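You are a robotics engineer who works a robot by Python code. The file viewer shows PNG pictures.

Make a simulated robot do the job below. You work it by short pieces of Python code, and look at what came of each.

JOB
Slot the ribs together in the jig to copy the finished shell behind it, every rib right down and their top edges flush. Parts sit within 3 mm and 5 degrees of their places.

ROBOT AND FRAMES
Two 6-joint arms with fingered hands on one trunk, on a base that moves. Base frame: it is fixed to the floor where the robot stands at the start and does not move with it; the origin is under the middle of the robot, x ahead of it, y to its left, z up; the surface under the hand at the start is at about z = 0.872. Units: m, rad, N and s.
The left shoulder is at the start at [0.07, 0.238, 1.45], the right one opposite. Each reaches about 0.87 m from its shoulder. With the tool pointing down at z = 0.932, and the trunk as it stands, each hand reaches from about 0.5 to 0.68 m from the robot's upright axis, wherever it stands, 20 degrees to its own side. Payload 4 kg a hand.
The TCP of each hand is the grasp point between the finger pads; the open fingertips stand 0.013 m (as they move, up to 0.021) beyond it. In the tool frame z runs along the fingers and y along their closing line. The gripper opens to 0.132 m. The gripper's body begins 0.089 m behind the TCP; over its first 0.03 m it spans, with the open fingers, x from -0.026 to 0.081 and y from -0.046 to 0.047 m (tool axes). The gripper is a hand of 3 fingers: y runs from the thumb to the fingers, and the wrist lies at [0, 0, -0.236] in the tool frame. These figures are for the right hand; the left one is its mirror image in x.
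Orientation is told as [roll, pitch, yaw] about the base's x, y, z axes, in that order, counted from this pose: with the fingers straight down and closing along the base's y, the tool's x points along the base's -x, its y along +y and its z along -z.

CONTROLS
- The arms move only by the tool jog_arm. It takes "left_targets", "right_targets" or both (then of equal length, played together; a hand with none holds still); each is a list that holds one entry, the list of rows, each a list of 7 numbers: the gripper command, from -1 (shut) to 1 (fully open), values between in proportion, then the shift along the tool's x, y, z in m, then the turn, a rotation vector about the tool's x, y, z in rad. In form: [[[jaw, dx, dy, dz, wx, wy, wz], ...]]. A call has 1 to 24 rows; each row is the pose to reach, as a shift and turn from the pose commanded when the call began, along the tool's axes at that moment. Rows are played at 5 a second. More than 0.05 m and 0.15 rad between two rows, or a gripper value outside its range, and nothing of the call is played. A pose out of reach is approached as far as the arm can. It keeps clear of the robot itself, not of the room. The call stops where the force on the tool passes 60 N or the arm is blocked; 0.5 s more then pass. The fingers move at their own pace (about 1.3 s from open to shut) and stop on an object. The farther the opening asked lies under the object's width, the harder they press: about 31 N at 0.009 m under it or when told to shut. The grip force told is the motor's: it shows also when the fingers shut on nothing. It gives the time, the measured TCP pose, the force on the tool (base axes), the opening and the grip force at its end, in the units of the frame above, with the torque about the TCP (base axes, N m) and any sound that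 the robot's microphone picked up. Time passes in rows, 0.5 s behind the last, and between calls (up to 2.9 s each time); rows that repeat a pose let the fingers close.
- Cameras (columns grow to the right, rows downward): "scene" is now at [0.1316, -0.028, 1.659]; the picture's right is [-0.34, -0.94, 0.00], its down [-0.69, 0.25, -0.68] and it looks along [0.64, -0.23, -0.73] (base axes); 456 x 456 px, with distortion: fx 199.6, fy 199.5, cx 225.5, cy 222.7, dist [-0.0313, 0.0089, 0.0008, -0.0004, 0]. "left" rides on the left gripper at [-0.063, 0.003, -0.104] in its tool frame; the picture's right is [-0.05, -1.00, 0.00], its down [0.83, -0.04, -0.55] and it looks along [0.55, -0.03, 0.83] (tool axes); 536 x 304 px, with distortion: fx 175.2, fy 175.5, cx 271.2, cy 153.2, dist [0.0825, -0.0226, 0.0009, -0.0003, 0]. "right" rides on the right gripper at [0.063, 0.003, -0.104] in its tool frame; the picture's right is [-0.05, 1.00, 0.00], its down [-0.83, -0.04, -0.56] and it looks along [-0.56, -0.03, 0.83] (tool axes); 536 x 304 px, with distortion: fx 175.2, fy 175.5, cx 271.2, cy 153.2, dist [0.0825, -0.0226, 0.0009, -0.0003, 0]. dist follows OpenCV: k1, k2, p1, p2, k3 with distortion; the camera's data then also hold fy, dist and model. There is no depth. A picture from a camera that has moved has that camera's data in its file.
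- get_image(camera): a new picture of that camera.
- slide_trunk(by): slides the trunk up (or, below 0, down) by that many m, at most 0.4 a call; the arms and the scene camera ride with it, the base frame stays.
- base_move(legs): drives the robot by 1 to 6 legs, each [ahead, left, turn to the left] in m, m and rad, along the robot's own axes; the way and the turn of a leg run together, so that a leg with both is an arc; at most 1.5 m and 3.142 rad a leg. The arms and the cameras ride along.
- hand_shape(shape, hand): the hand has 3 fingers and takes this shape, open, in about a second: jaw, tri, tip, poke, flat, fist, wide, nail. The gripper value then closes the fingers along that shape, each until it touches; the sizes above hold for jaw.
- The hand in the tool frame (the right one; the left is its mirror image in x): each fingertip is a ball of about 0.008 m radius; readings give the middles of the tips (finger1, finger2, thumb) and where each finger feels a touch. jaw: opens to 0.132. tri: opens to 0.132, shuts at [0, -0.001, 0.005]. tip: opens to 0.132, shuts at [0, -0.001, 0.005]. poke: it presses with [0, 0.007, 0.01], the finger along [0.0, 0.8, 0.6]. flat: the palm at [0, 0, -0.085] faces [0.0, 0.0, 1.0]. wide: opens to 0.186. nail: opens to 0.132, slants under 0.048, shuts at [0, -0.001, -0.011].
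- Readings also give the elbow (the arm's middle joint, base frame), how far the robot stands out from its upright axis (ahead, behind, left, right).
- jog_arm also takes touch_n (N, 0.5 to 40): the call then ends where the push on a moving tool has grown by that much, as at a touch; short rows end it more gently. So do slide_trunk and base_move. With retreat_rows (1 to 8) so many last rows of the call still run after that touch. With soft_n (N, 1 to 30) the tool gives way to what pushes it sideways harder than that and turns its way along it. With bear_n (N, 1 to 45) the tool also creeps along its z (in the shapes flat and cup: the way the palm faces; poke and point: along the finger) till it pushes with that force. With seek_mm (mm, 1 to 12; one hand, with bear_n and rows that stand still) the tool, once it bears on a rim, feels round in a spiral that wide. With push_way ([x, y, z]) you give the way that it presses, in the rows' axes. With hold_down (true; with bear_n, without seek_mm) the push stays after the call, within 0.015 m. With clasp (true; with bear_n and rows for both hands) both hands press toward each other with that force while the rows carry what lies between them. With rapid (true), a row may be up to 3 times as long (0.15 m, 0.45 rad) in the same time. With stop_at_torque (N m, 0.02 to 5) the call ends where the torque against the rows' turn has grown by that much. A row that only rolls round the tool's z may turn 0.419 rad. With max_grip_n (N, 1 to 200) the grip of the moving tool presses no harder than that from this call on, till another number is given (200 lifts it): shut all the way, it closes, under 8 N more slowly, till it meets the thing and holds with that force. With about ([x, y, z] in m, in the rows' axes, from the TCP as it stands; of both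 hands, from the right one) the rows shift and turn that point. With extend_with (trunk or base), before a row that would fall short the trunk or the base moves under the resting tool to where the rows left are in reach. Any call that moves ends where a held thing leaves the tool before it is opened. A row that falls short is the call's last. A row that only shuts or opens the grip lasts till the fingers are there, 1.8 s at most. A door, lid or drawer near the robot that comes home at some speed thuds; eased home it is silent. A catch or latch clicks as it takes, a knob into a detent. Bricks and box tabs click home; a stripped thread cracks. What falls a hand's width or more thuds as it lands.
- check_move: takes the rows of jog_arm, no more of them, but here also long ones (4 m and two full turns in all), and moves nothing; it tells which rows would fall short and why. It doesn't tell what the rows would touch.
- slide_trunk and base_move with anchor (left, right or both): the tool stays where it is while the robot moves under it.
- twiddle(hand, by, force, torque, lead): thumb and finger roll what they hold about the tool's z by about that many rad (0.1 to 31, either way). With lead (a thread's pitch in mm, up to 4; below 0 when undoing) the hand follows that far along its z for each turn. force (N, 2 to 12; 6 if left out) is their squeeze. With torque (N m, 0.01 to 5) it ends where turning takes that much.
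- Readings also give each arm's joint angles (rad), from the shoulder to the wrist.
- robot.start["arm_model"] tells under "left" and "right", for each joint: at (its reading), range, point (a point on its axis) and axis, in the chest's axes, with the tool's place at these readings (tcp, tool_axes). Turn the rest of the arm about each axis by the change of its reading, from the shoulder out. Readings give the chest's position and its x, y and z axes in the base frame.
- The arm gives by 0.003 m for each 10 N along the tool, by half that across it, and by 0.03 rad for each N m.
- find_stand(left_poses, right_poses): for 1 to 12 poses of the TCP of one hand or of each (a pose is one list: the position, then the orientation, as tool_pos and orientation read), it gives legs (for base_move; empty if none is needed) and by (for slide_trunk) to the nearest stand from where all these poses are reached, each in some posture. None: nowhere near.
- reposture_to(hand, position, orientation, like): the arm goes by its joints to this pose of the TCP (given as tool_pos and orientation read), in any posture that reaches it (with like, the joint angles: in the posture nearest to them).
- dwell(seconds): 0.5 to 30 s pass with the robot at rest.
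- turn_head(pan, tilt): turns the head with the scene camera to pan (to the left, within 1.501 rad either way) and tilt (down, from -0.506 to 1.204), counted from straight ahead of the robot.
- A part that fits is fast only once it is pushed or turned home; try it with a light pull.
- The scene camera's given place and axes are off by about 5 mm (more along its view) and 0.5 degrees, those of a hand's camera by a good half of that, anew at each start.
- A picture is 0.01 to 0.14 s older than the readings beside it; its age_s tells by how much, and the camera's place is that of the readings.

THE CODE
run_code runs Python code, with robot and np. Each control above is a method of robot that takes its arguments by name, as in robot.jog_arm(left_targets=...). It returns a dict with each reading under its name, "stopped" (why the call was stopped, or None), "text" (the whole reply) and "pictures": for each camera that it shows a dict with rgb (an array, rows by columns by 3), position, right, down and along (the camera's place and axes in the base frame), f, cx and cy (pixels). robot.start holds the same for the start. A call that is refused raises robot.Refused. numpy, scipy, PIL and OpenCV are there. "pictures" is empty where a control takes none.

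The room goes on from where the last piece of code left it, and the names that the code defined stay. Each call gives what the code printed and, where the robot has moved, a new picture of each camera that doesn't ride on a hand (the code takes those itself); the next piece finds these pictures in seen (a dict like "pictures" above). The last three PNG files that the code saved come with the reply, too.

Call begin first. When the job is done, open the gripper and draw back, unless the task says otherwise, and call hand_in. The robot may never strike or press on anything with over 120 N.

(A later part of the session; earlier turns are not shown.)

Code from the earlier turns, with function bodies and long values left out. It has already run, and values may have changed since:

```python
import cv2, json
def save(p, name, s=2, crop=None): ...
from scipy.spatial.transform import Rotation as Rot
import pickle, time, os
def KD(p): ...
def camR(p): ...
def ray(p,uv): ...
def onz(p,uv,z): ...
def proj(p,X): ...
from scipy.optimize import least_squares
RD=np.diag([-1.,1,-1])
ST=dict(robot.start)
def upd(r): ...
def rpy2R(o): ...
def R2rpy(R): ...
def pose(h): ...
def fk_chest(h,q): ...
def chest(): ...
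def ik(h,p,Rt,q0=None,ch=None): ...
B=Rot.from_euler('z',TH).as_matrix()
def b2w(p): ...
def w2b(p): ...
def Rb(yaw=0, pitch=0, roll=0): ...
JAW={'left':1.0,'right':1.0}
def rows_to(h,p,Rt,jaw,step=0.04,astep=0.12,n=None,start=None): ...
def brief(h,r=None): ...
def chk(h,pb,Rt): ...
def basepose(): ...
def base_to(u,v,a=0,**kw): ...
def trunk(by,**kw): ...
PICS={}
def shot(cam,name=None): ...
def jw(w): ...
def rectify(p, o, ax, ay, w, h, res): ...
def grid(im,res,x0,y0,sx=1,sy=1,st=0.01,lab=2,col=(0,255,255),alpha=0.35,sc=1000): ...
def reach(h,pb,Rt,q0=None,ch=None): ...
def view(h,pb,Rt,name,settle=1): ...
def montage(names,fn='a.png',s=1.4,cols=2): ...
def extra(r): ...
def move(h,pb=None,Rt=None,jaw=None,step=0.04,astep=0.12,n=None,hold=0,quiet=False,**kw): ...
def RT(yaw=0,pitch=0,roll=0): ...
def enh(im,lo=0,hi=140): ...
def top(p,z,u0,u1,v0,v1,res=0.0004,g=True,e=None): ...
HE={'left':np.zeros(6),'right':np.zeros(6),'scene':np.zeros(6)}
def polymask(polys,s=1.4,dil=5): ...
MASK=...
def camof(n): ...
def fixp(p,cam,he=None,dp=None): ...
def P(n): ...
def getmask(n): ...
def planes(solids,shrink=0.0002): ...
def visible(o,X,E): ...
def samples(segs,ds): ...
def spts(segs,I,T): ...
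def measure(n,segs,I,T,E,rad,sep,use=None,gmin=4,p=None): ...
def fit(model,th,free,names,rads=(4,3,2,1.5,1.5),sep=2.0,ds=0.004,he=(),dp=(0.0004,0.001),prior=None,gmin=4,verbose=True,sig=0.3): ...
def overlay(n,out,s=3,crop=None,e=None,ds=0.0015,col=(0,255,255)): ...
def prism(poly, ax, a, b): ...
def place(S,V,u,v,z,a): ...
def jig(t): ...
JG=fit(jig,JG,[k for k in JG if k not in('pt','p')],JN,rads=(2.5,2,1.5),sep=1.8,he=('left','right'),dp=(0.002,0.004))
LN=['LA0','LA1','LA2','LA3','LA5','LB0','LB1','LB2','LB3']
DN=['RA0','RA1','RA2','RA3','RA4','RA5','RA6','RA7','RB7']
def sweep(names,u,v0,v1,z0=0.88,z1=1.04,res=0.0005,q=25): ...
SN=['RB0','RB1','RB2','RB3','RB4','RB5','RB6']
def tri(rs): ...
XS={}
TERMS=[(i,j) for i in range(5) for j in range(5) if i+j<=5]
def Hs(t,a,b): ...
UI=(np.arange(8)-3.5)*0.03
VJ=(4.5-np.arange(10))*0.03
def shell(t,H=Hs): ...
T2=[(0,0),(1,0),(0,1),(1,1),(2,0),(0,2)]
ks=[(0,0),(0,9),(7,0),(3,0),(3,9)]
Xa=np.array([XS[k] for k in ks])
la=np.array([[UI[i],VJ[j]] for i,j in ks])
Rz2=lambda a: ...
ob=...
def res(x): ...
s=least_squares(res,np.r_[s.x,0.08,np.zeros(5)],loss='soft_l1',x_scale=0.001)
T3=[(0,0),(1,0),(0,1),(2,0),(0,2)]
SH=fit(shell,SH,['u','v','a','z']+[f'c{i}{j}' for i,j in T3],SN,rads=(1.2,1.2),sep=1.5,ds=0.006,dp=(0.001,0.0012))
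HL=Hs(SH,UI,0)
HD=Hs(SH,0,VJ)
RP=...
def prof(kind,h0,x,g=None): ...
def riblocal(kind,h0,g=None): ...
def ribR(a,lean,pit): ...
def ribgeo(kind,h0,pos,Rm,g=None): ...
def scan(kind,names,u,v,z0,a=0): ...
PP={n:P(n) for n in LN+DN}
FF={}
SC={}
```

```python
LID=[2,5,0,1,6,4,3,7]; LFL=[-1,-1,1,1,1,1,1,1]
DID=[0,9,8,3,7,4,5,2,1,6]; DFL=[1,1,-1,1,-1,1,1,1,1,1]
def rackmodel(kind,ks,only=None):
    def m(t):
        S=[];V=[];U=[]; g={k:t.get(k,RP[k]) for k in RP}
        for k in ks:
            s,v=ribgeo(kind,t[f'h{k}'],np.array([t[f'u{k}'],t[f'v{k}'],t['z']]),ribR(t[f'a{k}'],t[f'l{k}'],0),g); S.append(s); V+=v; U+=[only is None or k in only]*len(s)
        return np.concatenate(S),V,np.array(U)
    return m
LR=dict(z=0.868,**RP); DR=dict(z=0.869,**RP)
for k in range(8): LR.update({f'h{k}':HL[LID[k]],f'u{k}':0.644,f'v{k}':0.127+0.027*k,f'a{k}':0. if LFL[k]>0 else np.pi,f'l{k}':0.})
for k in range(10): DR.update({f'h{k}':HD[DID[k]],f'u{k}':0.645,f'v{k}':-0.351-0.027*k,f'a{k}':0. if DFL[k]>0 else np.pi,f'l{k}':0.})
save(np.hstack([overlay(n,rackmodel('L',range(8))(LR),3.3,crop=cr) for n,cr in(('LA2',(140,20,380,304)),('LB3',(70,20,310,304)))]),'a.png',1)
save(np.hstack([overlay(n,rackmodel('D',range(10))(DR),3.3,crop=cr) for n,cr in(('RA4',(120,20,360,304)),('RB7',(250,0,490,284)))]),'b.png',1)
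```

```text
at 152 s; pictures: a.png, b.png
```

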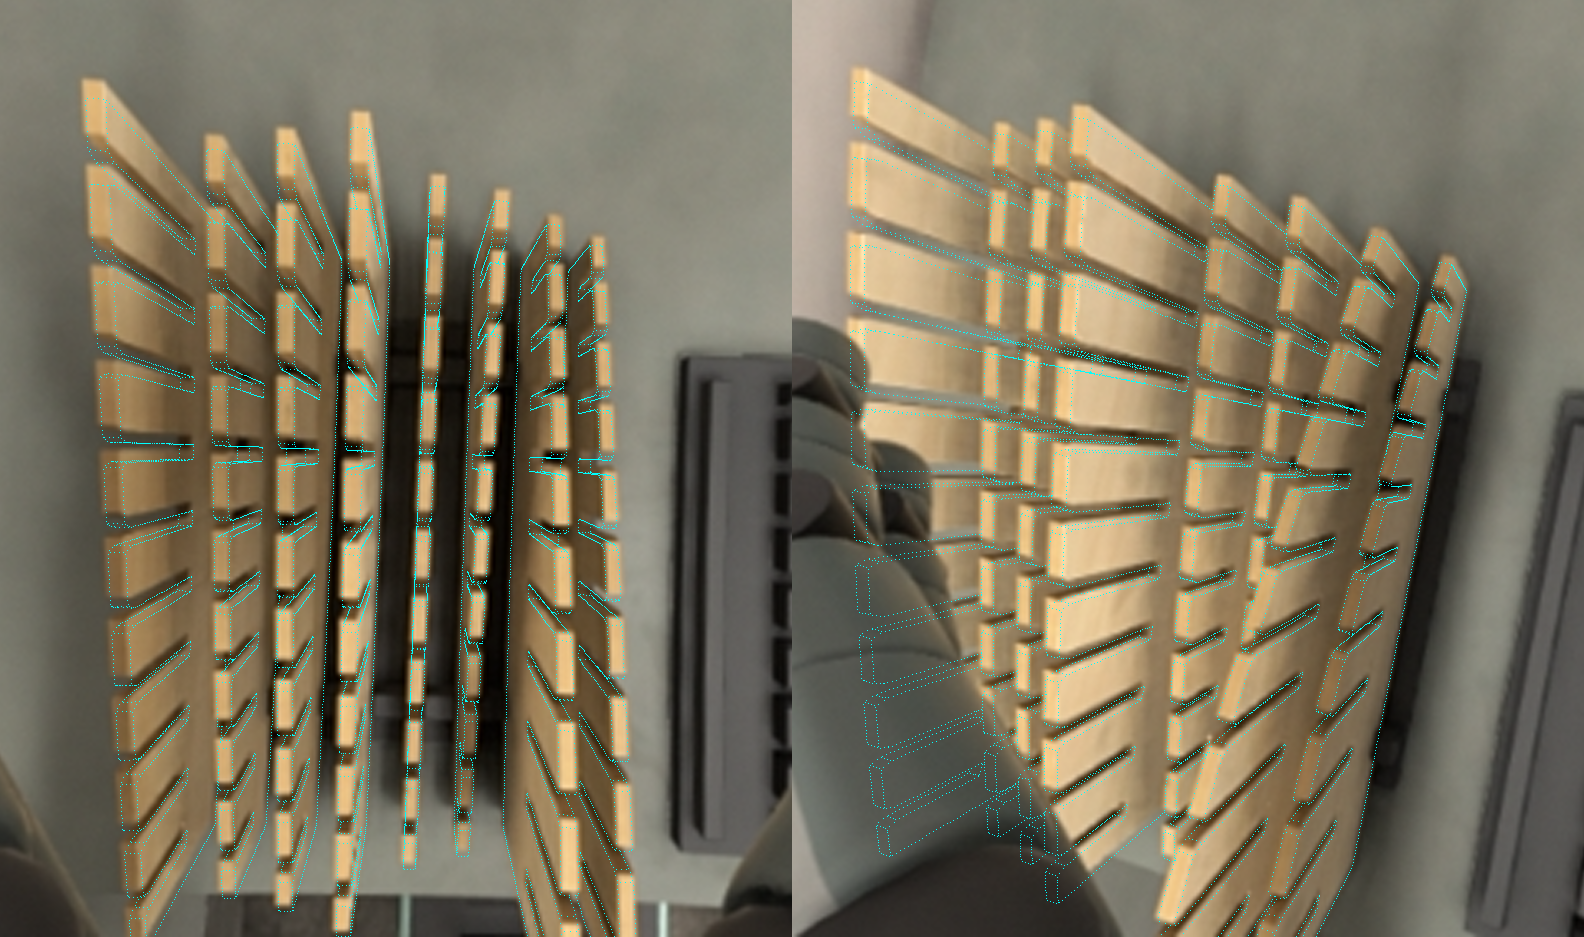

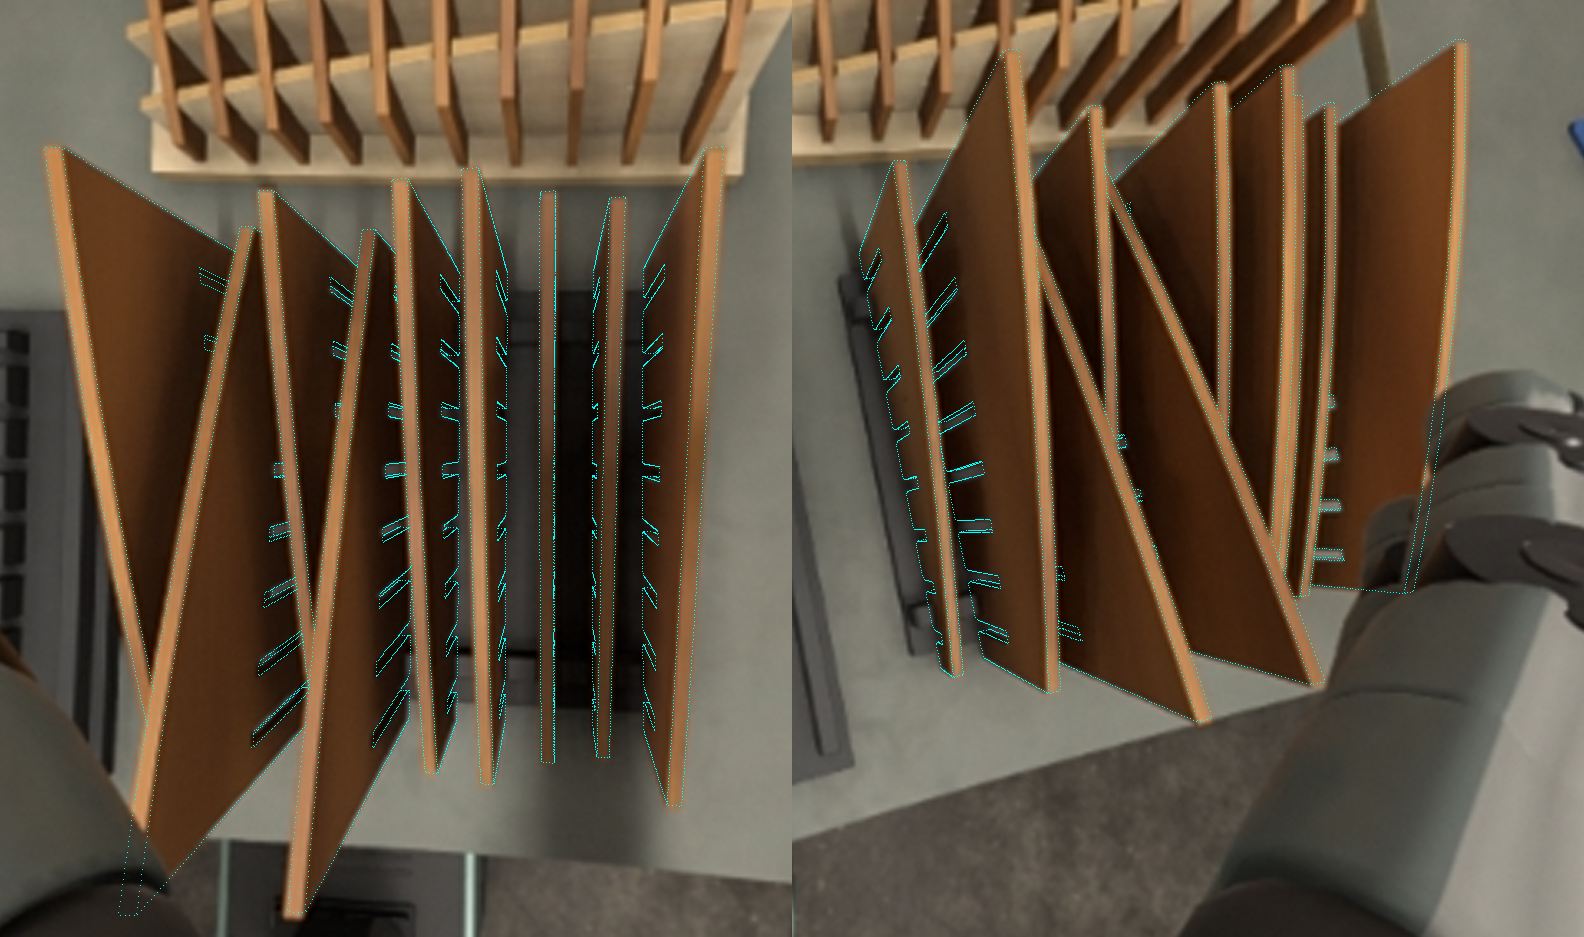

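```python
def showrack(t,ks,H,ID):
    for k in ks: print(k,'id',ID[k],'h %.1f (shell %.1f) u %.1f v %.1f a %.2f lean %.2f'%(t[f'h{k}']*1e3,H[ID[k]]*1e3,t[f'u{k}']*1e3,t[f'v{k}']*1e3,np.degrees(t[f'a{k}']),np.degrees(t[f'l{k}'])))
    print({k:round(float(t[k]),4) for k in ['z']+list(RP)})
for k in range(8): LR[f'u{k}']=0.6455
t0=time.time()
fr=[f'{c}{k}' for k in range(8) for c in'uva']+['z']
LN2=LN+['LB4','LC0','LC5','LC6','RC0','RC6']
LR=fit(rackmodel('L',range(8)),LR,fr,LN2,rads=(2.5,2),sep=1.5,ds=0.007,dp=(0.0008,0.0012))
fr+=[f'{c}{k}' for k in range(8) for c in'hl']+['t','Ll','sl','cl','sw','cw','ch','fr']
LR=fit(rackmodel('L',range(8)),LR,fr,LN2,rads=(1.5,1.2,1.2),sep=1.5,ds=0.007,dp=(0.0008,0.0012),prior={'fr':0.2}); showrack(LR,range(8),HL,LID); print(time.time()-t0)
fr=[f'{c}{k}' for k in range(10) for c in'uva']+['z']
DN2=DN+['RB0','RC0','RC3','RC4','RC5','RC7','LC0','LC2','LC3']
DR=fit(rackmodel('D',range(10)),DR,fr,DN2,rads=(2,),sep=1.5,ds=0.007,dp=(0.0008,0.0012))
fr+=[f'{c}{k}' for k in range(10) for c in'hl']+['t','Ld','sd','cd','sw','cw','ch','fr']
DR=fit(rackmodel('D',range(10)),DR,fr,DN2,rads=(1.5,1.2,1.2),sep=1.5,ds=0.007,dp=(0.0008,0.0012),prior={'fr':0.2}); showrack(DR,range(10),HD,DID); print(time.time()-t0)
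save(np.hstack([overlay(n,rackmodel('L',range(8))(LR),3.3,crop=cr) for n,cr in(('LB4',(0,0,240,304)),('LB3',(70,0,310,304)))]),'a.png',1)
save(np.hstack([overlay(n,rackmodel('D',range(10))(DR),5,crop=cr) for n,cr in(('RC0',(376,0,536,220)),('RC5',(0,0,160,220)))]),'b.png',1)
```

```text
it0 n=13672 med|e|=0.197 inl=0.73
it1 n=13796 med|e|=0.178 inl=0.80
it0 n=13350 med|e|=0.140 inl=0.88
it1 n=13341 med|e|=0.126 inl=0.93
it2 n=13328 med|e|=0.126 inl=0.93
0 id 2 h 81.1 (shell 81.8) u 647.1 v 127.4 a 179.78 lean -0.21
1 id 5 h 104.5 (shell 104.9) u 647.2 v 154.4 a 179.78 lean -0.15
2 id 0 h 61.5 (shell 62.3) u 647.6 v 181.4 a -0.17 lean 0.16
3 id 1 h 71.6 (shell 72.4) u 647.6 v 208.5 a -0.21 lean 0.15
4 id 6 h 110.7 (shell 110.9) u 647.7 v 235.4 a -0.21 lean 0.08
5 id 4 h 97.5 (shell 98.0) u 647.7 v 262.5 a -0.19 lean 0.12
6 id 3 h 89.7 (shell 90.3) u 647.8 v 289.7 a -0.16 lean 0.30
7 id 7 h 116.1 (shell 116.2) u 647.9 v 316.6 a -0.18 lean 0.15
{'z': 0.8698, 't': 0.0061, 'Ll': 0.1551, 'Ld': 0.125, 'sl': 0.0327, 'cl': -0.0072, 'sd': 0.0321, 'cd': -0.0071, 'sw': 0.0033, 'cw': 0.0011, 'ch': 0.0031, 'fr': 0.5011}
7.80521559715271
it0 n=11027 med|e|=0.151 inl=0.87
it0 n=10829 med|e|=0.119 inl=0.92
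it1 n=10495 med|e|=0.115 inl=0.94
it2 n=10505 med|e|=0.114 inl=0.94
0 id 0 h 60.2 (shell 60.4) u 645.4 v -351.5 a -0.25 lean -0.06
1 id 9 h 116.8 (shell 117.1) u 645.2 v -378.2 a -0.22 lean 0.15
2 id 8 h 112.6 (shell 113.0) u 645.2 v -405.1 a 179.73 lean -0.16
3 id 3 h 83.8 (shell 84.2) u 645.1 v -432.1 a -0.21 lean 0.24
4 id 7 h 107.9 (shell 108.3) u 644.9 v -459.4 a 179.77 lean -0.08
5 id 4 h 90.5 (shell 91.0) u 644.9 v -486.3 a -0.24 lean 0.14
6 id 5 h 96.8 (shell 97.3) u 644.8 v -513.5 a -0.24 lean 0.07
7 id 2 h 76.2 (shell 76.8) u 644.6 v -540.5 a -0.19 lean 0.14
8 id 1 h 68.3 (shell 68.9) u 644.6 v -567.8 a -0.26 lean -0.10
9 id 6 h 102.4 (shell 103.1) u 644.5 v -594.6 a -0.22 lean 0.11
{'z': 0.8701, 't': 0.0062, 'Ll': 0.155, 'Ld': 0.1247, 'sl': 0.0325, 'cl': -0.0072, 'sd': 0.0325, 'cd': -0.0071, 'sw': 0.0035, 'cw': 0.0012, 'ch': 0.0025, 'fr': 0.5032}
17.87476658821106
at 152 s; pictures: a.png, b.png
```

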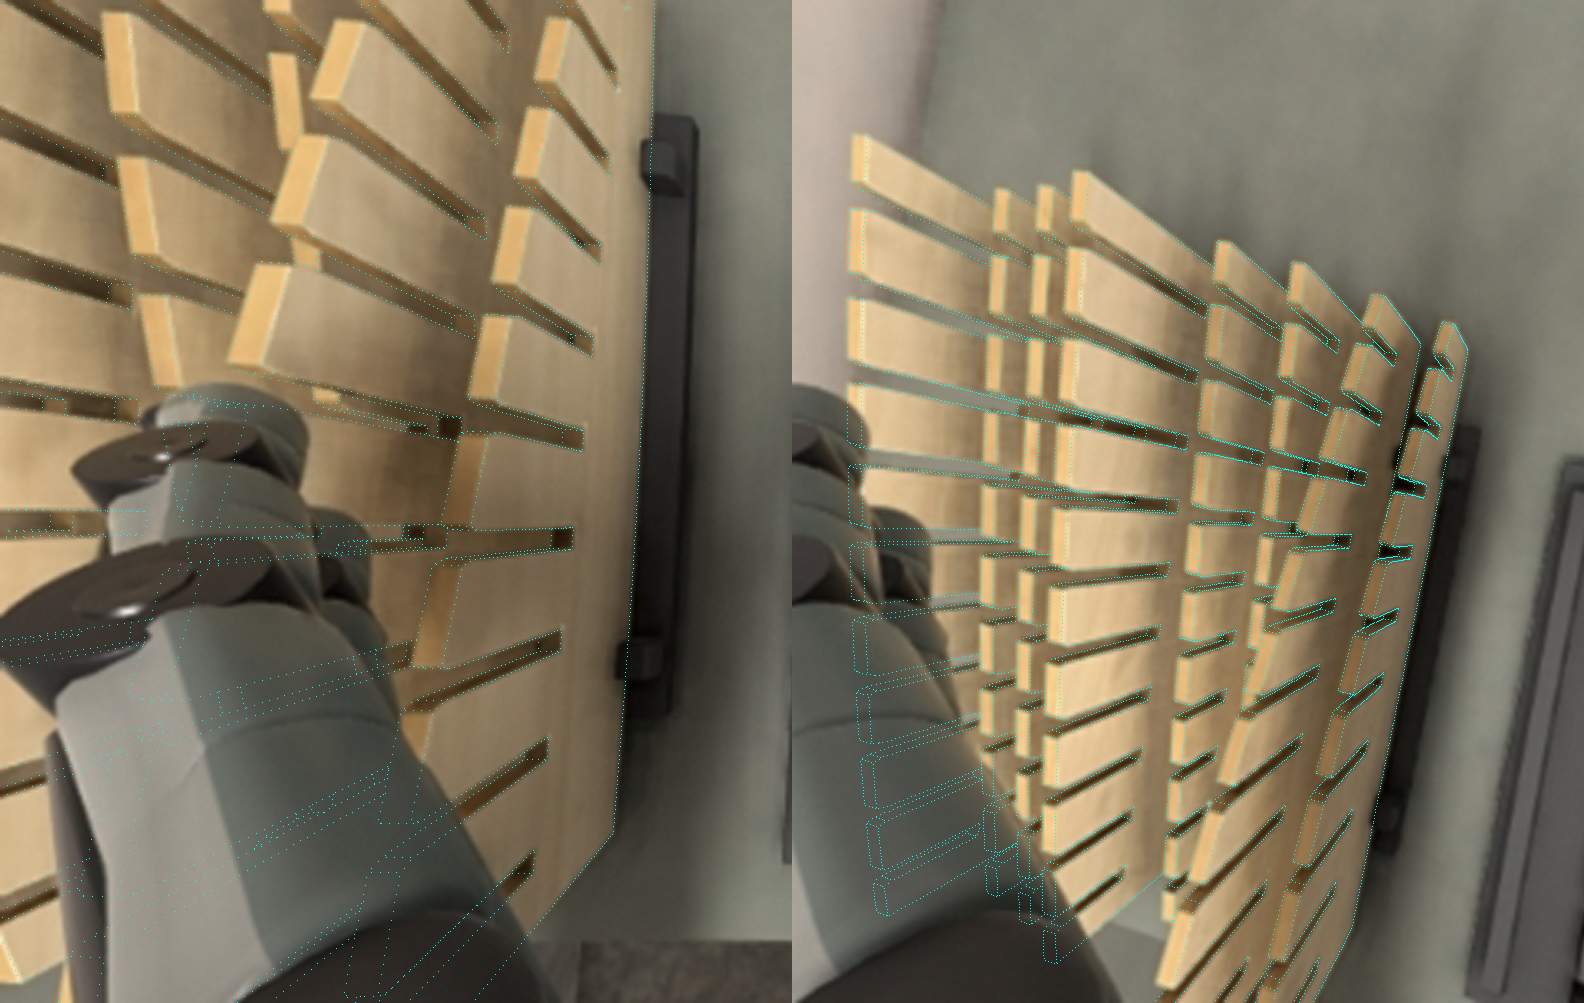

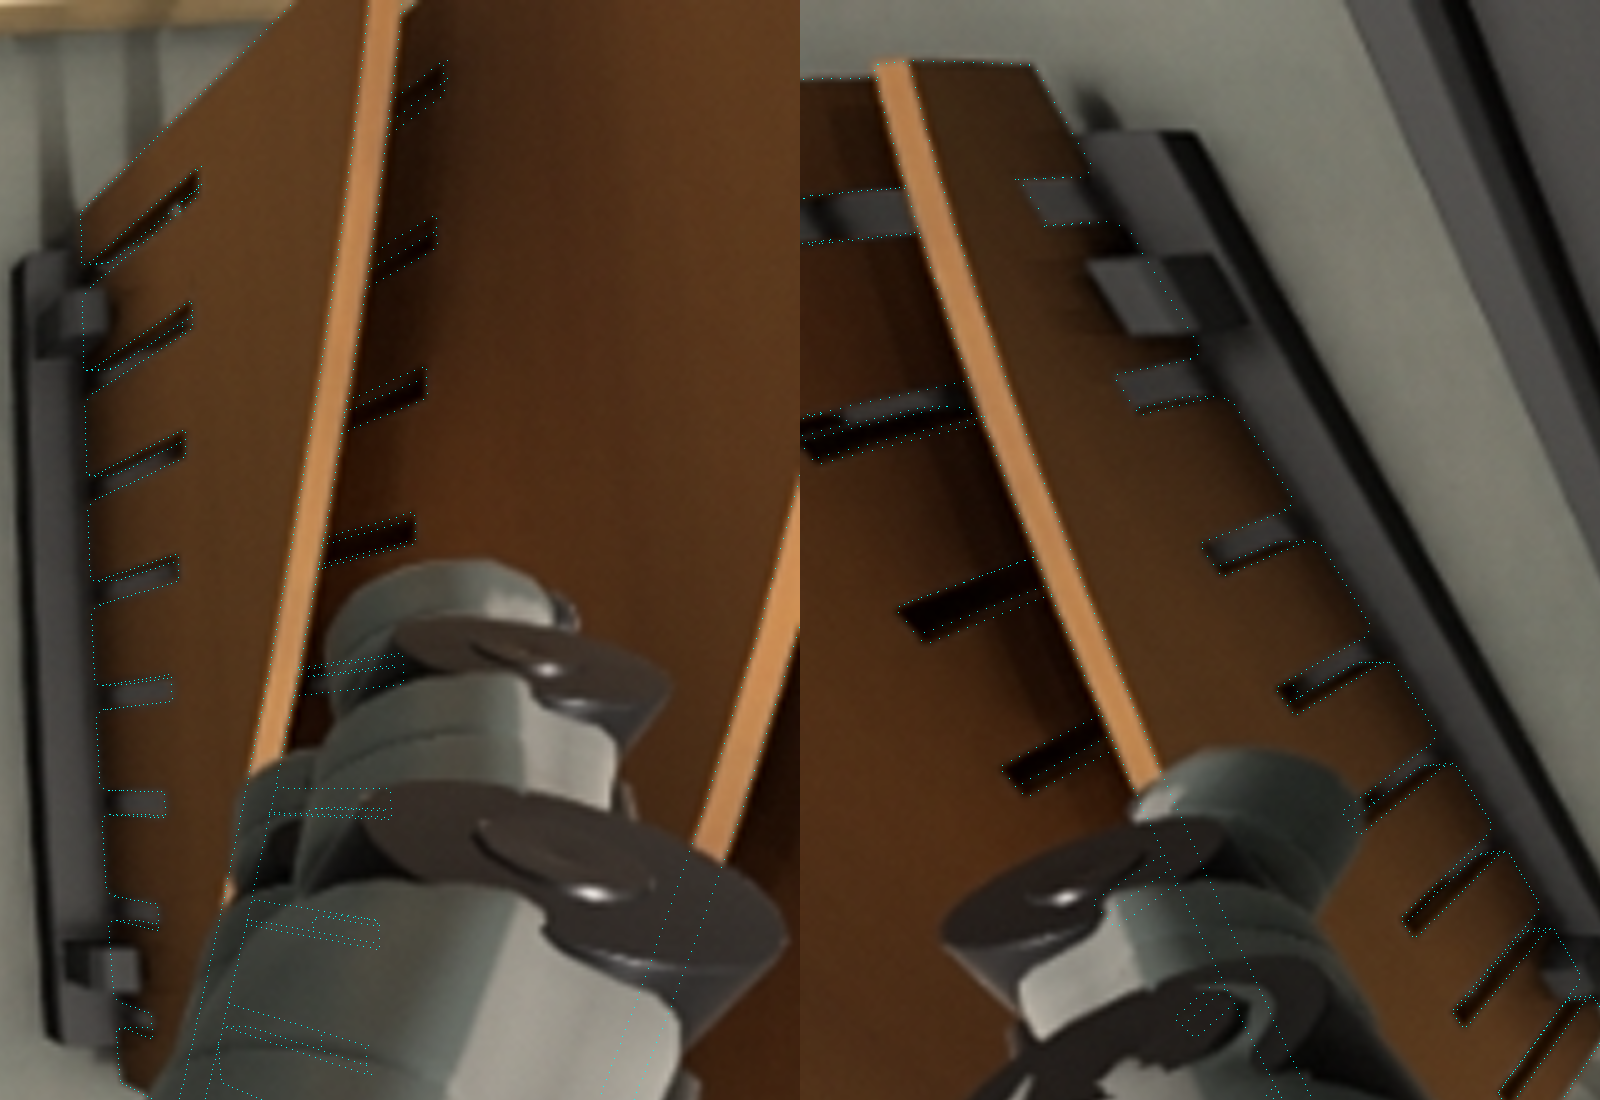

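```python
RP.update(sl=0.0326,sd=0.0325,cl=-0.0072,cd=-0.0071,sw=0.0034,cw=0.0012,ch=0.003,t=0.0061,Ld=0.1248)
for k in range(8): HL[LID[k]]=LR[f'h{k}']
for k in range(10): HD[DID[k]]=DR[f'h{k}']
def rel(h,d=(0,0,0),w=(0,0,0),about=None,n=None,step=0.01,jaw=None,hold=0,quiet=False,**kw):
    # shift d and turn w (bench axes) about bench point `about`
    if jaw is not None: JAW[h]=jaw
    p0,R0=pose(h); d=b2w(d); w=b2w(w); r0=np.zeros(3) if about is None else p0-b2w(about)
    N=n or max(1,int(np.ceil(max(np.linalg.norm(d)/step,np.linalg.norm(w)/0.1)))); rows=[]
    for k in range(1,N+1):
        f=k/N; dd=d*f+Rot.from_rotvec(w*f).apply(r0)-r0
        rows.append([float(JAW[h])]+list(map(float,R0.T@dd))+list(map(float,R0.T@w*f)))
    rows+=[rows[-1]]*hold
    r=upd(robot.jog_arm(**{h+'_targets':[rows]},**kw)); r['short']='out of reach' in r['text']
    if not quiet or r['stopped'] or r['short']: brief(h,r)
    extra(r); return r
def touches(h): return {k:v for k,v in ST.items() if 'touch' in k}
upd(robot.hand_shape(shape='jaw',hand='left'))
move('left',[0.61,-0.11,0.95],RT(-90,0,0),jaw=jw(0.008),hold=4)
move('left',[0.61,-0.11,0.897],RT(-90,0,0),step=0.015,hold=2)
shot('left','LT0')
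r=rel('left',[0,0,-0.018],step=0.001,touch_n=2.0); print(r['text'])
shot('left','LT1')
rel('left',[0,0,0.03])
montage(['LT0','LT1'],s=1.5)
```

```text
l t=155 p=[ 0.6109 -0.1095  0.9498] rpy=[  0.17   0.06 -89.97] F=[0. 0. 0.] T=[ 0.03 -0.02  0.  ] w=0.0461 g=0.1 
l t=156 p=[ 0.6103 -0.1096  0.896 ] rpy=[  0.17   0.17 -89.97] F=[0.4 0.  0. ] T=[ 0.03 -0.   -0.01] w=0.0079 g=0.2 
l t=159 p=[ 0.6094 -0.1093  0.886 ] rpy=[  0.17   0.17 -89.97] F=[ 0.7 -1.4  1.9] T=[-0.01  0.01  0.  ] w=0.0079 g=0.0 STOP:stopped in row 11 (left hand): the force on the tool changed by as much as was asked; the commanded pose now lies on the row's line, as far along as the tool got
   >> stopped in row 11 (left hand): the force on the tool changed by as much as was asked; the commanded pose now lies on the row's line, as far along as the tool got
clock: 159.1
left_tool_pos: [0.5603, -0.2633, 0.886]
left_orientation: [0.003, 0.003, -1.832]
left_contact_force: [0.3, -1.5, 1.9]
left_ft_torque: [-0.01, 0.01, 0.0]
left_width: 0.0079
left_finger_force: 0.0
left_shape: jaw
left_fingertips: [[-0.0115, 0.0126, 0.0052], [0.0122, 0.0116, 0.0055], [0.0007, -0.0125, 0.0042]]
left_touch: [-, -, [-0.0014, -0.0147, 0.0152]]
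left_joint angles: [0.756, -0.01, 0.0, 0.396, -0.009, -1.147, 0.009]
left_elbow: [0.2919, -0.1883, 1.2802]
right_tool_pos: [0.3703, -0.7239, 1.1483]
right_orientation: [0.006, -0.609, -0.266]
right_contact_force: [0.8, 0.6, 0.9]
right_ft_torque: [-0.01, 0.0, 0.02]
right_width: 0.1858
right_finger_force: 0.1
right_shape: wide
right_fingertips: [[0.0109, 0.1017, -0.0131], [-0.0115, 0.1019, -0.0132], [0.0003, -0.1014, -0.0162]]
right_joint angles: [0.059, 0.145, 0.0, 2.168, 0.126, -1.609, -1.484]
right_elbow: [-0.0262, -0.6428, 1.1792]
left joints allow a turn about the tool's z of: [2.967, -2.967]
trunk travel left (down, up): [-0.939, 0.001]
robot x, y, heading: [-0.0669, -0.3347, -0.26]
stands out: [0.645, 0.271, 0.293, 0.375]
chest position: [-0.0677, -0.3379, 1.4928]
chest axes: [[0.9664, -0.2569, -0.0025], [0.2569, 0.9664, 0.0002], [0.0024, -0.0009, 1.0]]
head pan, tilt: [-0.15, 0.848]
stopped in row 11 (left hand): the force on the tool changed by as much as was asked; the commanded pose now lies on the row's line, as far along as the tool got
l t=160 p=[ 0.6086 -0.1095  0.9184] rpy=[  0.17   0.06 -89.97] F=[-0.1  0.2 -0.4] T=[ 0.02 -0.04  0.03] w=0.0079 g=0.1
at 160 s; pictures: scene, a.png
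```

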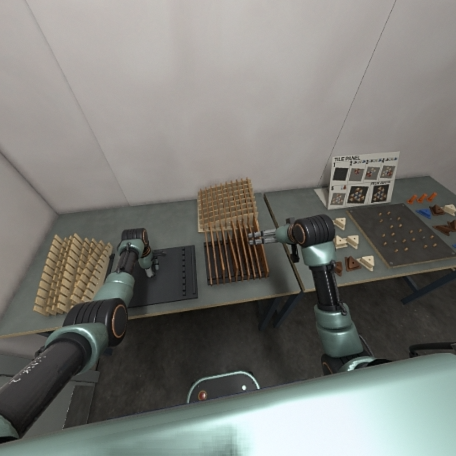

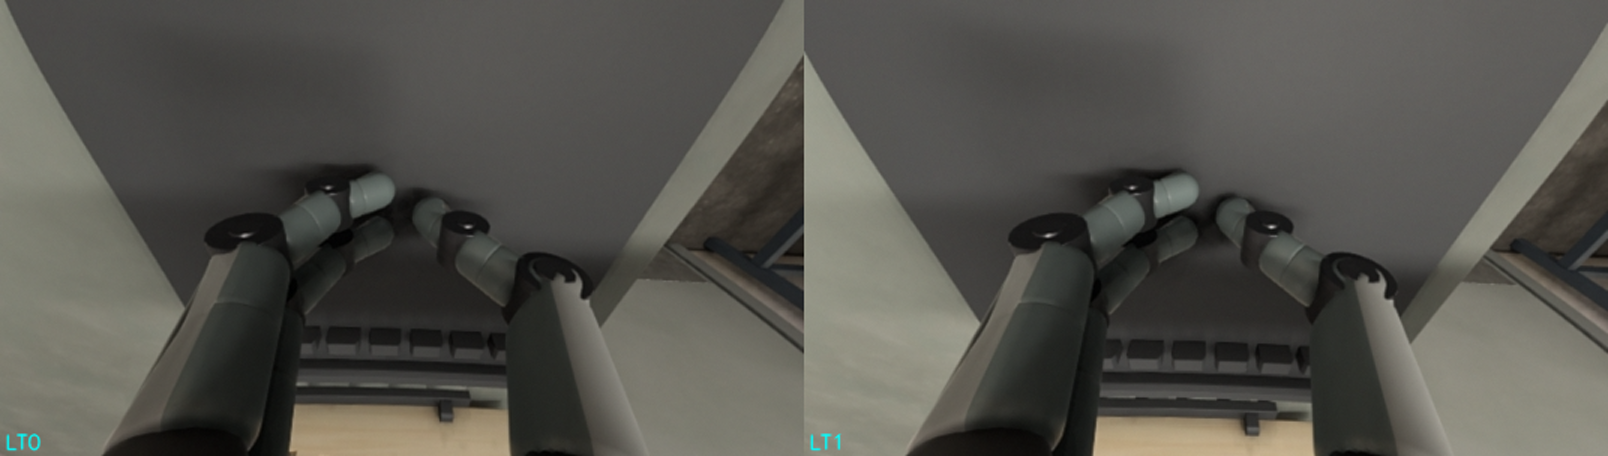

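```python
def RG(yaw,tilt=0,h='left'):
    # tool at that yaw, fingers tipped by tilt (deg) towards the camera's side
    return B@Rot.from_euler('yz',[-tilt if h=='left' else tilt,yaw],degrees=True).as_matrix()@RD
CH=(np.array([0.003,0,1.493]),B)
for yaw,tilt in((0,11),(0,0),(-180,0),(-90,11),(-90,0)):
    o=[]
    for z in(0.91,0.95,1.0,1.05,1.1,1.15,1.18):
        q0=[0.4,0,0,1.5,0,-1.8,1.57+np.radians(yaw)]
        xs=[x for x in np.arange(0.45,0.76,0.02) if ik('left',b2w([x,0.25,z]),RG(yaw,tilt),q0,CH)[1]<3e-4]
        o.append((z,round(float(min(xs)),2),round(float(max(xs)),2)) if xs else (z,None))
    print(yaw,tilt,o)
move('left',[0.62,-0.09,1.08],RG(-90,0),jaw=jw(0.014))
brief('right')
for pb,Rt in(([0.58,-0.37,1.12],RT(-90,0,75)),([0.58,-0.37,1.12],RT(-90,0,65)),([0.55,-0.37,1.12],RT(-90,0,70))):
    print(reach('right',pb,Rt)); chk('right',pb,Rt)
```

```text
0 11 [(0.91, 0.45, 0.63), (0.95, 0.45, 0.67), (1.0, 0.45, 0.69), (1.05, 0.45, 0.71), (1.1, 0.45, 0.73), (1.15, 0.57, 0.73), (1.18, 0.61, 0.73)]
0 0 [(0.91, 0.45, 0.59), (0.95, 0.45, 0.61), (1.0, 0.45, 0.65), (1.05, 0.45, 0.67), (1.1, 0.57, 0.67), (1.15, 0.61, 0.69), (1.18, 0.65, 0.69)]
-180 0 [(0.91, 0.45, 0.59), (0.95, 0.45, 0.61), (1.0, 0.45, 0.65), (1.05, 0.45, 0.67), (1.1, 0.57, 0.67), (1.15, 0.61, 0.69), (1.18, 0.65, 0.69)]
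-90 11 [(0.91, 0.45, 0.59), (0.95, 0.45, 0.61), (1.0, 0.45, 0.63), (1.05, 0.45, 0.65), (1.1, 0.55, 0.67), (1.15, 0.61, 0.69), (1.18, 0.63, 0.69)]
-90 0 [(0.91, 0.45, 0.59), (0.95, 0.45, 0.61), (1.0, 0.45, 0.65), (1.05, 0.45, 0.67), (1.1, 0.57, 0.67), (1.15, 0.61, 0.69), (1.18, 0.65, 0.69)]
l t=162 p=[ 0.6191 -0.0902  1.0798] rpy=[ -0.17  -0.34 -90.02] F=[ 0.5 -0.4  0.1] T=[ 0.02 -0.    0.01] w=0.0135 g=0.0 
r t=162 p=[ 0.5451 -0.6028  1.1504] rpy=[  0.34 -34.89  -0.24] F=[0.8 0.2 0.3] T=[ 0.01  0.   -0.01] w=0.1858 g=0.1 
(np.True_, array([ 0.4909,  0.0356,  0.    ,  1.0362,  1.3398, -1.5751, -0.0461]), np.float64(0.43198773993920003))
every row is in reach
right fingertips at the last pose, as now bent (base frame): [[0.561, -0.544, 1.135], [0.559, -0.55, 1.112], [0.362, -0.497, 1.124]]
(np.True_, array([ 0.4793,  0.0084,  0.    ,  1.1777,  1.1433, -1.6083,  0.0777]), np.float64(0.39881402106381825))
every row is in reach
right fingertips at the last pose, as now bent (base frame): [[0.562, -0.541, 1.137], [0.559, -0.551, 1.115], [0.363, -0.496, 1.127]]
(np.True_, array([ 0.3721,  0.0268,  0.    ,  1.2783,  1.248 , -1.6034,  0.073 ]), np.float64(0.40368120625176784))
every row is in reach
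right fingertips at the last pose, as now bent (base frame): [[0.532, -0.535, 1.136], [0.53, -0.543, 1.113], [0.334, -0.488, 1.125]]
at 162 s; pictures: scene
```

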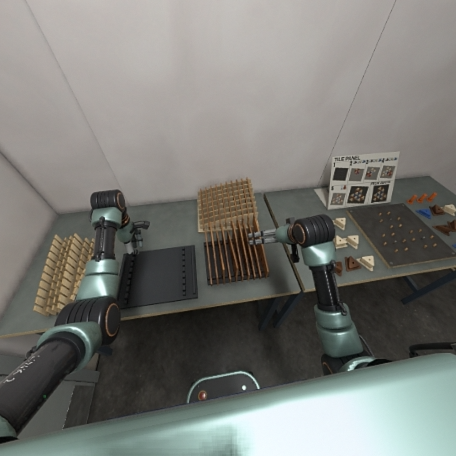

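```python
move('right',[0.58,-0.50,1.15],RT(-60,-10,35),quiet=True)
move('right',[0.60,-0.355,1.12],RT(-90,0,70),hold=1)
save(shot('right','RO0'),'r.png',2.5); print(w2b(P('RO0')['position']),w2b(P('RO0')['along']),w2b(ST['right_elbow']))
```

```text
r t=167 p=[ 0.598  -0.3526  1.1187] rpy=[ -0.57  69.79 -90.31] F=[0.5 0.  0.9] T=[0.03 0.01 0.02] w=0.1858 g=0.1 
[ 0.6045 -0.4285  1.2087] [-0.0343  0.584  -0.811 ] [ 0.283  -0.579   1.2347]
at 167 s; pictures: scene, r.png
```

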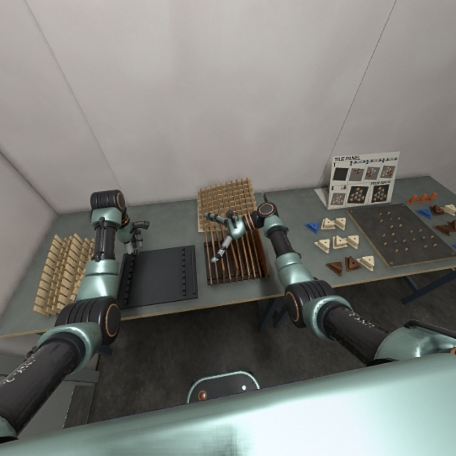

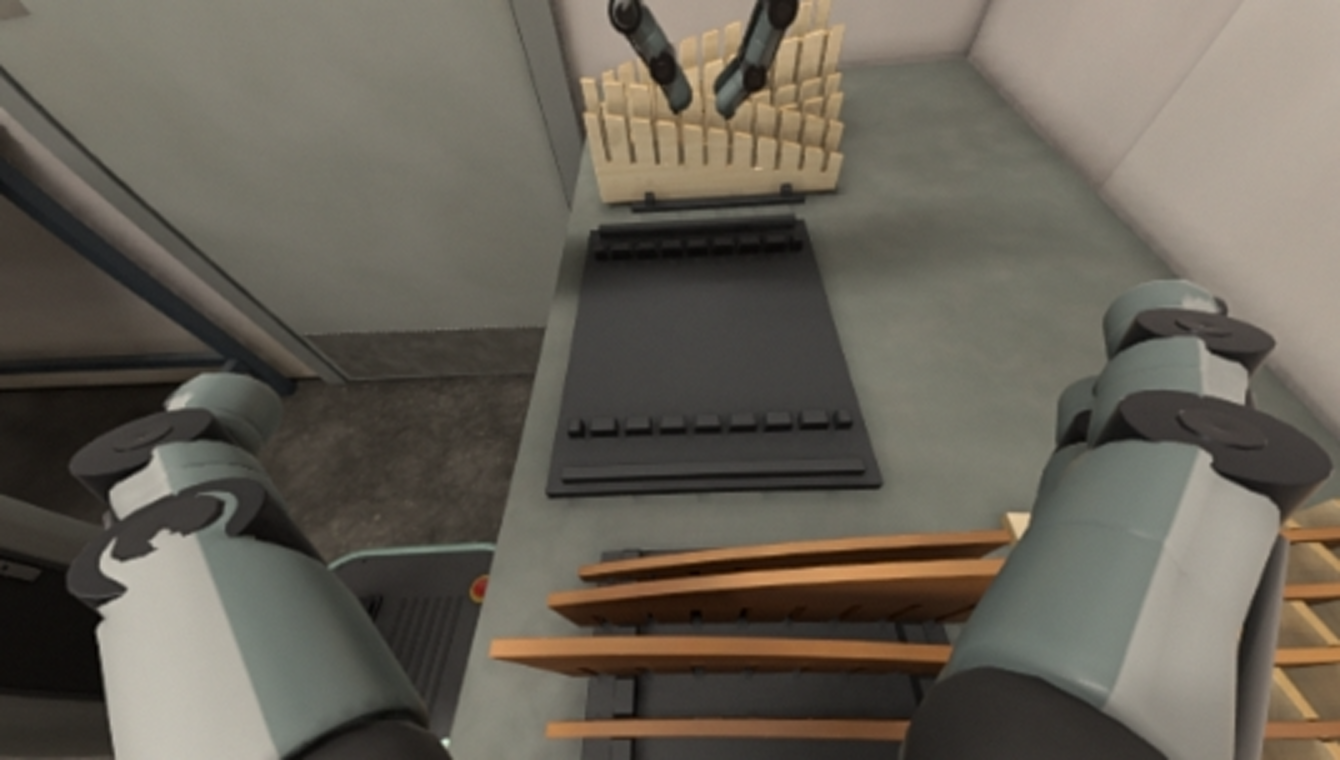

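```python
TC={}
for h in('left','right'):
    ps=[];rs=[]
    for n,p in PICS.items():
        if n[0] in'LR' and camof(n)==h:
            t=np.array(p['st'][h+'_tool_pos']); Rr=rpy2R(p['st'][h+'_orientation']); ps.append(Rr.T@(p['position']-t)); rs.append(Rr.T@camR(p))
    m=Rot.from_matrix(rs).mean(); TC[h]=(np.median(ps,0),m.as_matrix()); print(h,TC[h][0],np.std(ps,0),np.std((Rot.from_matrix(rs)*m.inv()).as_rotvec(),0))
def truetool(n):
    # tool pose (bench frame) from the localised picture
    h=camof(n); p=P(n); Rc=TC[h][1]@Rot.from_rotvec(HE[h][3:]).as_matrix(); tc=TC[h][0]+TC[h][1]@HE[h][:3]
    Rt=camR(p)@Rc.T; return w2b(p['position']-Rt@tc), B.T@Rt
MASK['left','jaw']=polymask([[(100,456),(160,330),(215,255),(203,235),(230,212),(275,212),(305,182),(345,175),(385,170),(398,185),(392,235),(310,300),(298,456)],[(410,205),(430,195),(488,215),(495,245),(560,255),(612,285),(605,320),(658,456),(508,456),(505,315),(440,260)]],s=1.5,dil=7)
RIB={}
for k in range(8): RIB['L%d'%LID[k]]=dict(kind='L',h=HL[LID[k]],pos=np.array([LR[f'u{k}'],LR[f'v{k}'],LR['z']]),R=ribR(LR[f'a{k}'],0,0),at='rack')
for k in range(10): RIB['D%d'%DID[k]]=dict(kind='D',h=HD[DID[k]],pos=np.array([DR[f'u{k}'],DR[f'v{k}'],DR['z']]),R=ribR(DR[f'a{k}'],0,0),at='rack')
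def target(name):
    i=int(name[1:]); Rj=ribR(JG['a'],0,0); c=np.array([JG['u'],JG['v'],JG['z']])
    return (c+Rj@[UI[i],0,0],Rj@ribR(-np.pi/2,0,0)) if name[0]=='L' else (c+Rj@[0,VJ[i],0],Rj)
def handsolids(p,Rt):
    V=[]
    for s,xw in((1,0.023),(-1,0.012)):
        for (y0,z0),(y1,z1) in(((0.012,0.005),(0.029,-0.01)),((0.029,-0.01),(0.05,-0.04)),((0.05,-0.04),(0.035,-0.09))):
            V.append(np.array([[x,s*y+a,z+b] for x in(-xw,xw) for y,z in((y0,z0),(y1,z1)) for a in(-.011,.011) for b in(-.011,.011)]))
    V.append(np.array([[x,y,z] for x in(-.04,.04) for y in(-.05,.05) for z in(-.085,-.29)]))
    V.append(np.array([[x,y,z] for x in(-.09,-.04) for y in(-.03,.03) for z in(-.095,-.15)]))
    return [v@Rt.T+p for v in V]
def static(names,withjig=True,skip=()):
    S=[];V=[]
    if withjig: s,v=jig(JG); S.append(s); V+=v
    for n in names:
        if n in skip: continue
        r=RIB[n]; s,v=ribgeo(r['kind'],r['h'],r['pos'],r['R']); S.append(s); V+=v
    return np.concatenate(S),V
def inrack(kind): return [n for n,r in RIB.items() if r['at']=='rack' and r['kind']==kind]
def injig(): return [n for n,r in RIB.items() if r['at']=='jig']
CNT=[0]
def snap(h):
    CNT[0]+=1; n=('L' if h=='left' else 'R')+'x%d'%CNT[0]; shot(h,n); return n
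def locate(n,out,rads=(2.5,1.5,1.2),dp=(0.001,0.0015)):
    fit(lambda t:out,{},[],[n],rads=rads,sep=1.5,ds=0.005,dp=dp,verbose=False)
    p,Rt=truetool(n); h=camof(n); st=PICS[n]['st']
    print(f"loc {n} n={fit.info['n']} med={fit.info['med']:.2f} inl={fit.info['inl']:.2f} true-read mm",np.round((p-w2b(st[h+'_tool_pos']))*1e3,1),'mrad',np.round(Rot.from_matrix(Rt@(B.T@rpy2R(st[h+'_orientation'])).T).as_rotvec()*1e3,1))
    return p,Rt
def grasp_pose(name,xg,d,tilt=None):
    r=RIB[name]; H=lambda x:float(prof(r['kind'],r['h'],x)); sl=np.arctan((H(xg+.012)-H(xg-.012))/.024); tl=sl if tilt is None else np.radians(tilt)
    Rl=Rot.from_euler('y',-tl).as_matrix()@RD
    c=np.array([xg,0,H(xg)-d/np.cos(sl)]); pl=c-Rl@[0,-0.0005,0.0047]
    return r['pos']+r['R']@pl, r['R']@Rl
move('right',[0.60,-0.355,1.095],RT(-90,0,74),quiet=True)
move('left',[0.62,-0.09,1.08],RG(-180,0),jaw=jw(0.016))
pg,Rg=grasp_pose('L5',0.015,0.009,0); print(pg,np.degrees(R2rpy(Rg)))
base_to(pg[0]-0.59,pg[1]-0.25,0)
move('left',pg+[0,0,0.04],B@Rg,hold=1)
n=snap('left'); W=static(inrack('L')); p,Rt=locate(n,W); print(p-pg)
m=snap('right'); locate(m,W)
save(np.vstack([overlay(n,W,2.5),overlay(m,W,2.5)]),'a.png',1)
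```

```text
left [-0.0629  0.0033 -0.1036] [0.0006 0.0006 0.0009] [0.0012 0.0015 0.0012]
right [ 0.0624  0.0027 -0.1048] [0.0008 0.0008 0.0009] [0.0018 0.0016 0.0009]
l t=171 p=[ 0.6209 -0.089   1.0786] rpy=[  -0.17   -0.11 -179.7 ] F=[-0.1  0.2  0.8] T=[0.01 0.01 0.01] w=0.015 g=0.0 
[0.6322 0.1539 0.9729] [  0.       0.     179.7823]
base [ 0.0374 -0.0956  0.0008] None
l t=175 p=[0.6324 0.1546 1.0152] rpy=[ -0.23  -0.17 179.95] F=[ 0.1 -0.3  0.1] T=[-0.02 -0.01 -0.02] w=0.015 g=0.1 
loc Lx1 n=1429 med=0.17 inl=0.85 true-read mm [-0.7 -0.5 -1.5] mrad [ 0.2 -2.5  1.2]
[-0.0004  0.0002  0.0409]
loc Rx2 n=1009 med=0.14 inl=0.89 true-read mm [0.4 1.6 0.8] mrad [0.2 0.2 2.3]
at 175 s; pictures: scene, a.png
```

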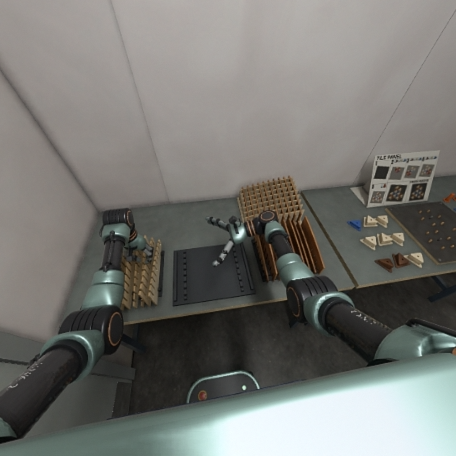

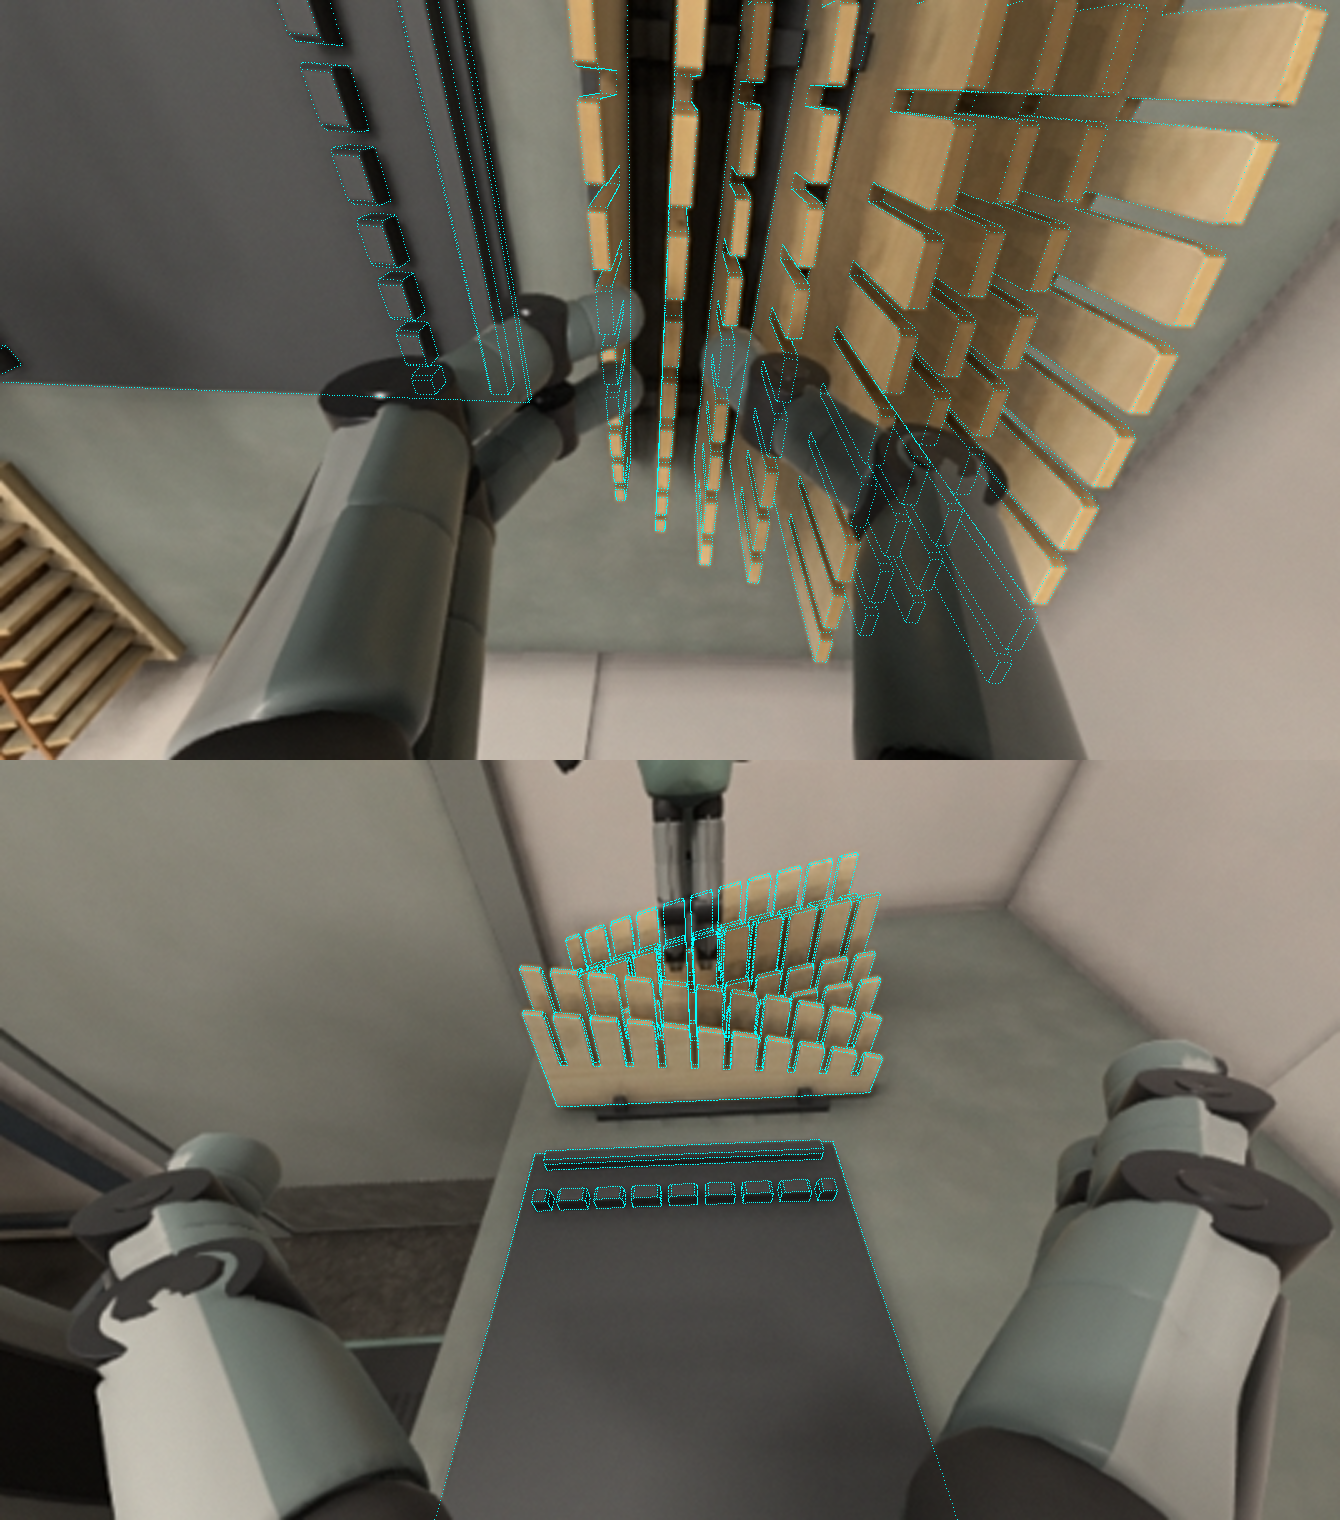

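```python
def rv(Ra,Rb_): return Rot.from_matrix(Ra@Rb_.T).as_rotvec()
r=rel('left',pg-p+[0,0,0.016],rv(Rg,Rt),step=0.008,quiet=True)
r=rel('left',[0,0,-0.016],step=0.004,touch_n=3,hold=1)
n=snap('left'); p,Rt=locate(n,W); print('err',np.round((p-pg)*1e3,1),np.round(rv(Rt,Rg)*1e3,1),ST['left_fingertips'],[l for l in r['text'].split('\n') if 'touch' in l])
m=snap('right')
save(np.hstack([overlay(n,W,4,crop=(170,0,370,220)),overlay(m,W,4,crop=(180,0,380,220))]),'a.png',1)
```

```text
l t=177 p=[0.6331 0.1545 0.9714] rpy=[  0.17  -0.23 179.55] F=[ 0.3 -0.1  0.8] T=[-0.03  0.   -0.03] w=0.015 g=0.0 
loc Lx3 n=1311 med=0.20 inl=0.83 true-read mm [ 0.3 -0.9  1.1] mrad [-1.8 -2.3 -0.6]
err [ 1.1 -0.3 -0.4] [-4.8  1.7 -4.6] [[-0.0125, 0.0161, 0.0058], [0.0116, 0.0161, 0.0059], [-0.0001, -0.017, 0.0038]] []
at 177 s; pictures: scene, a.png
```

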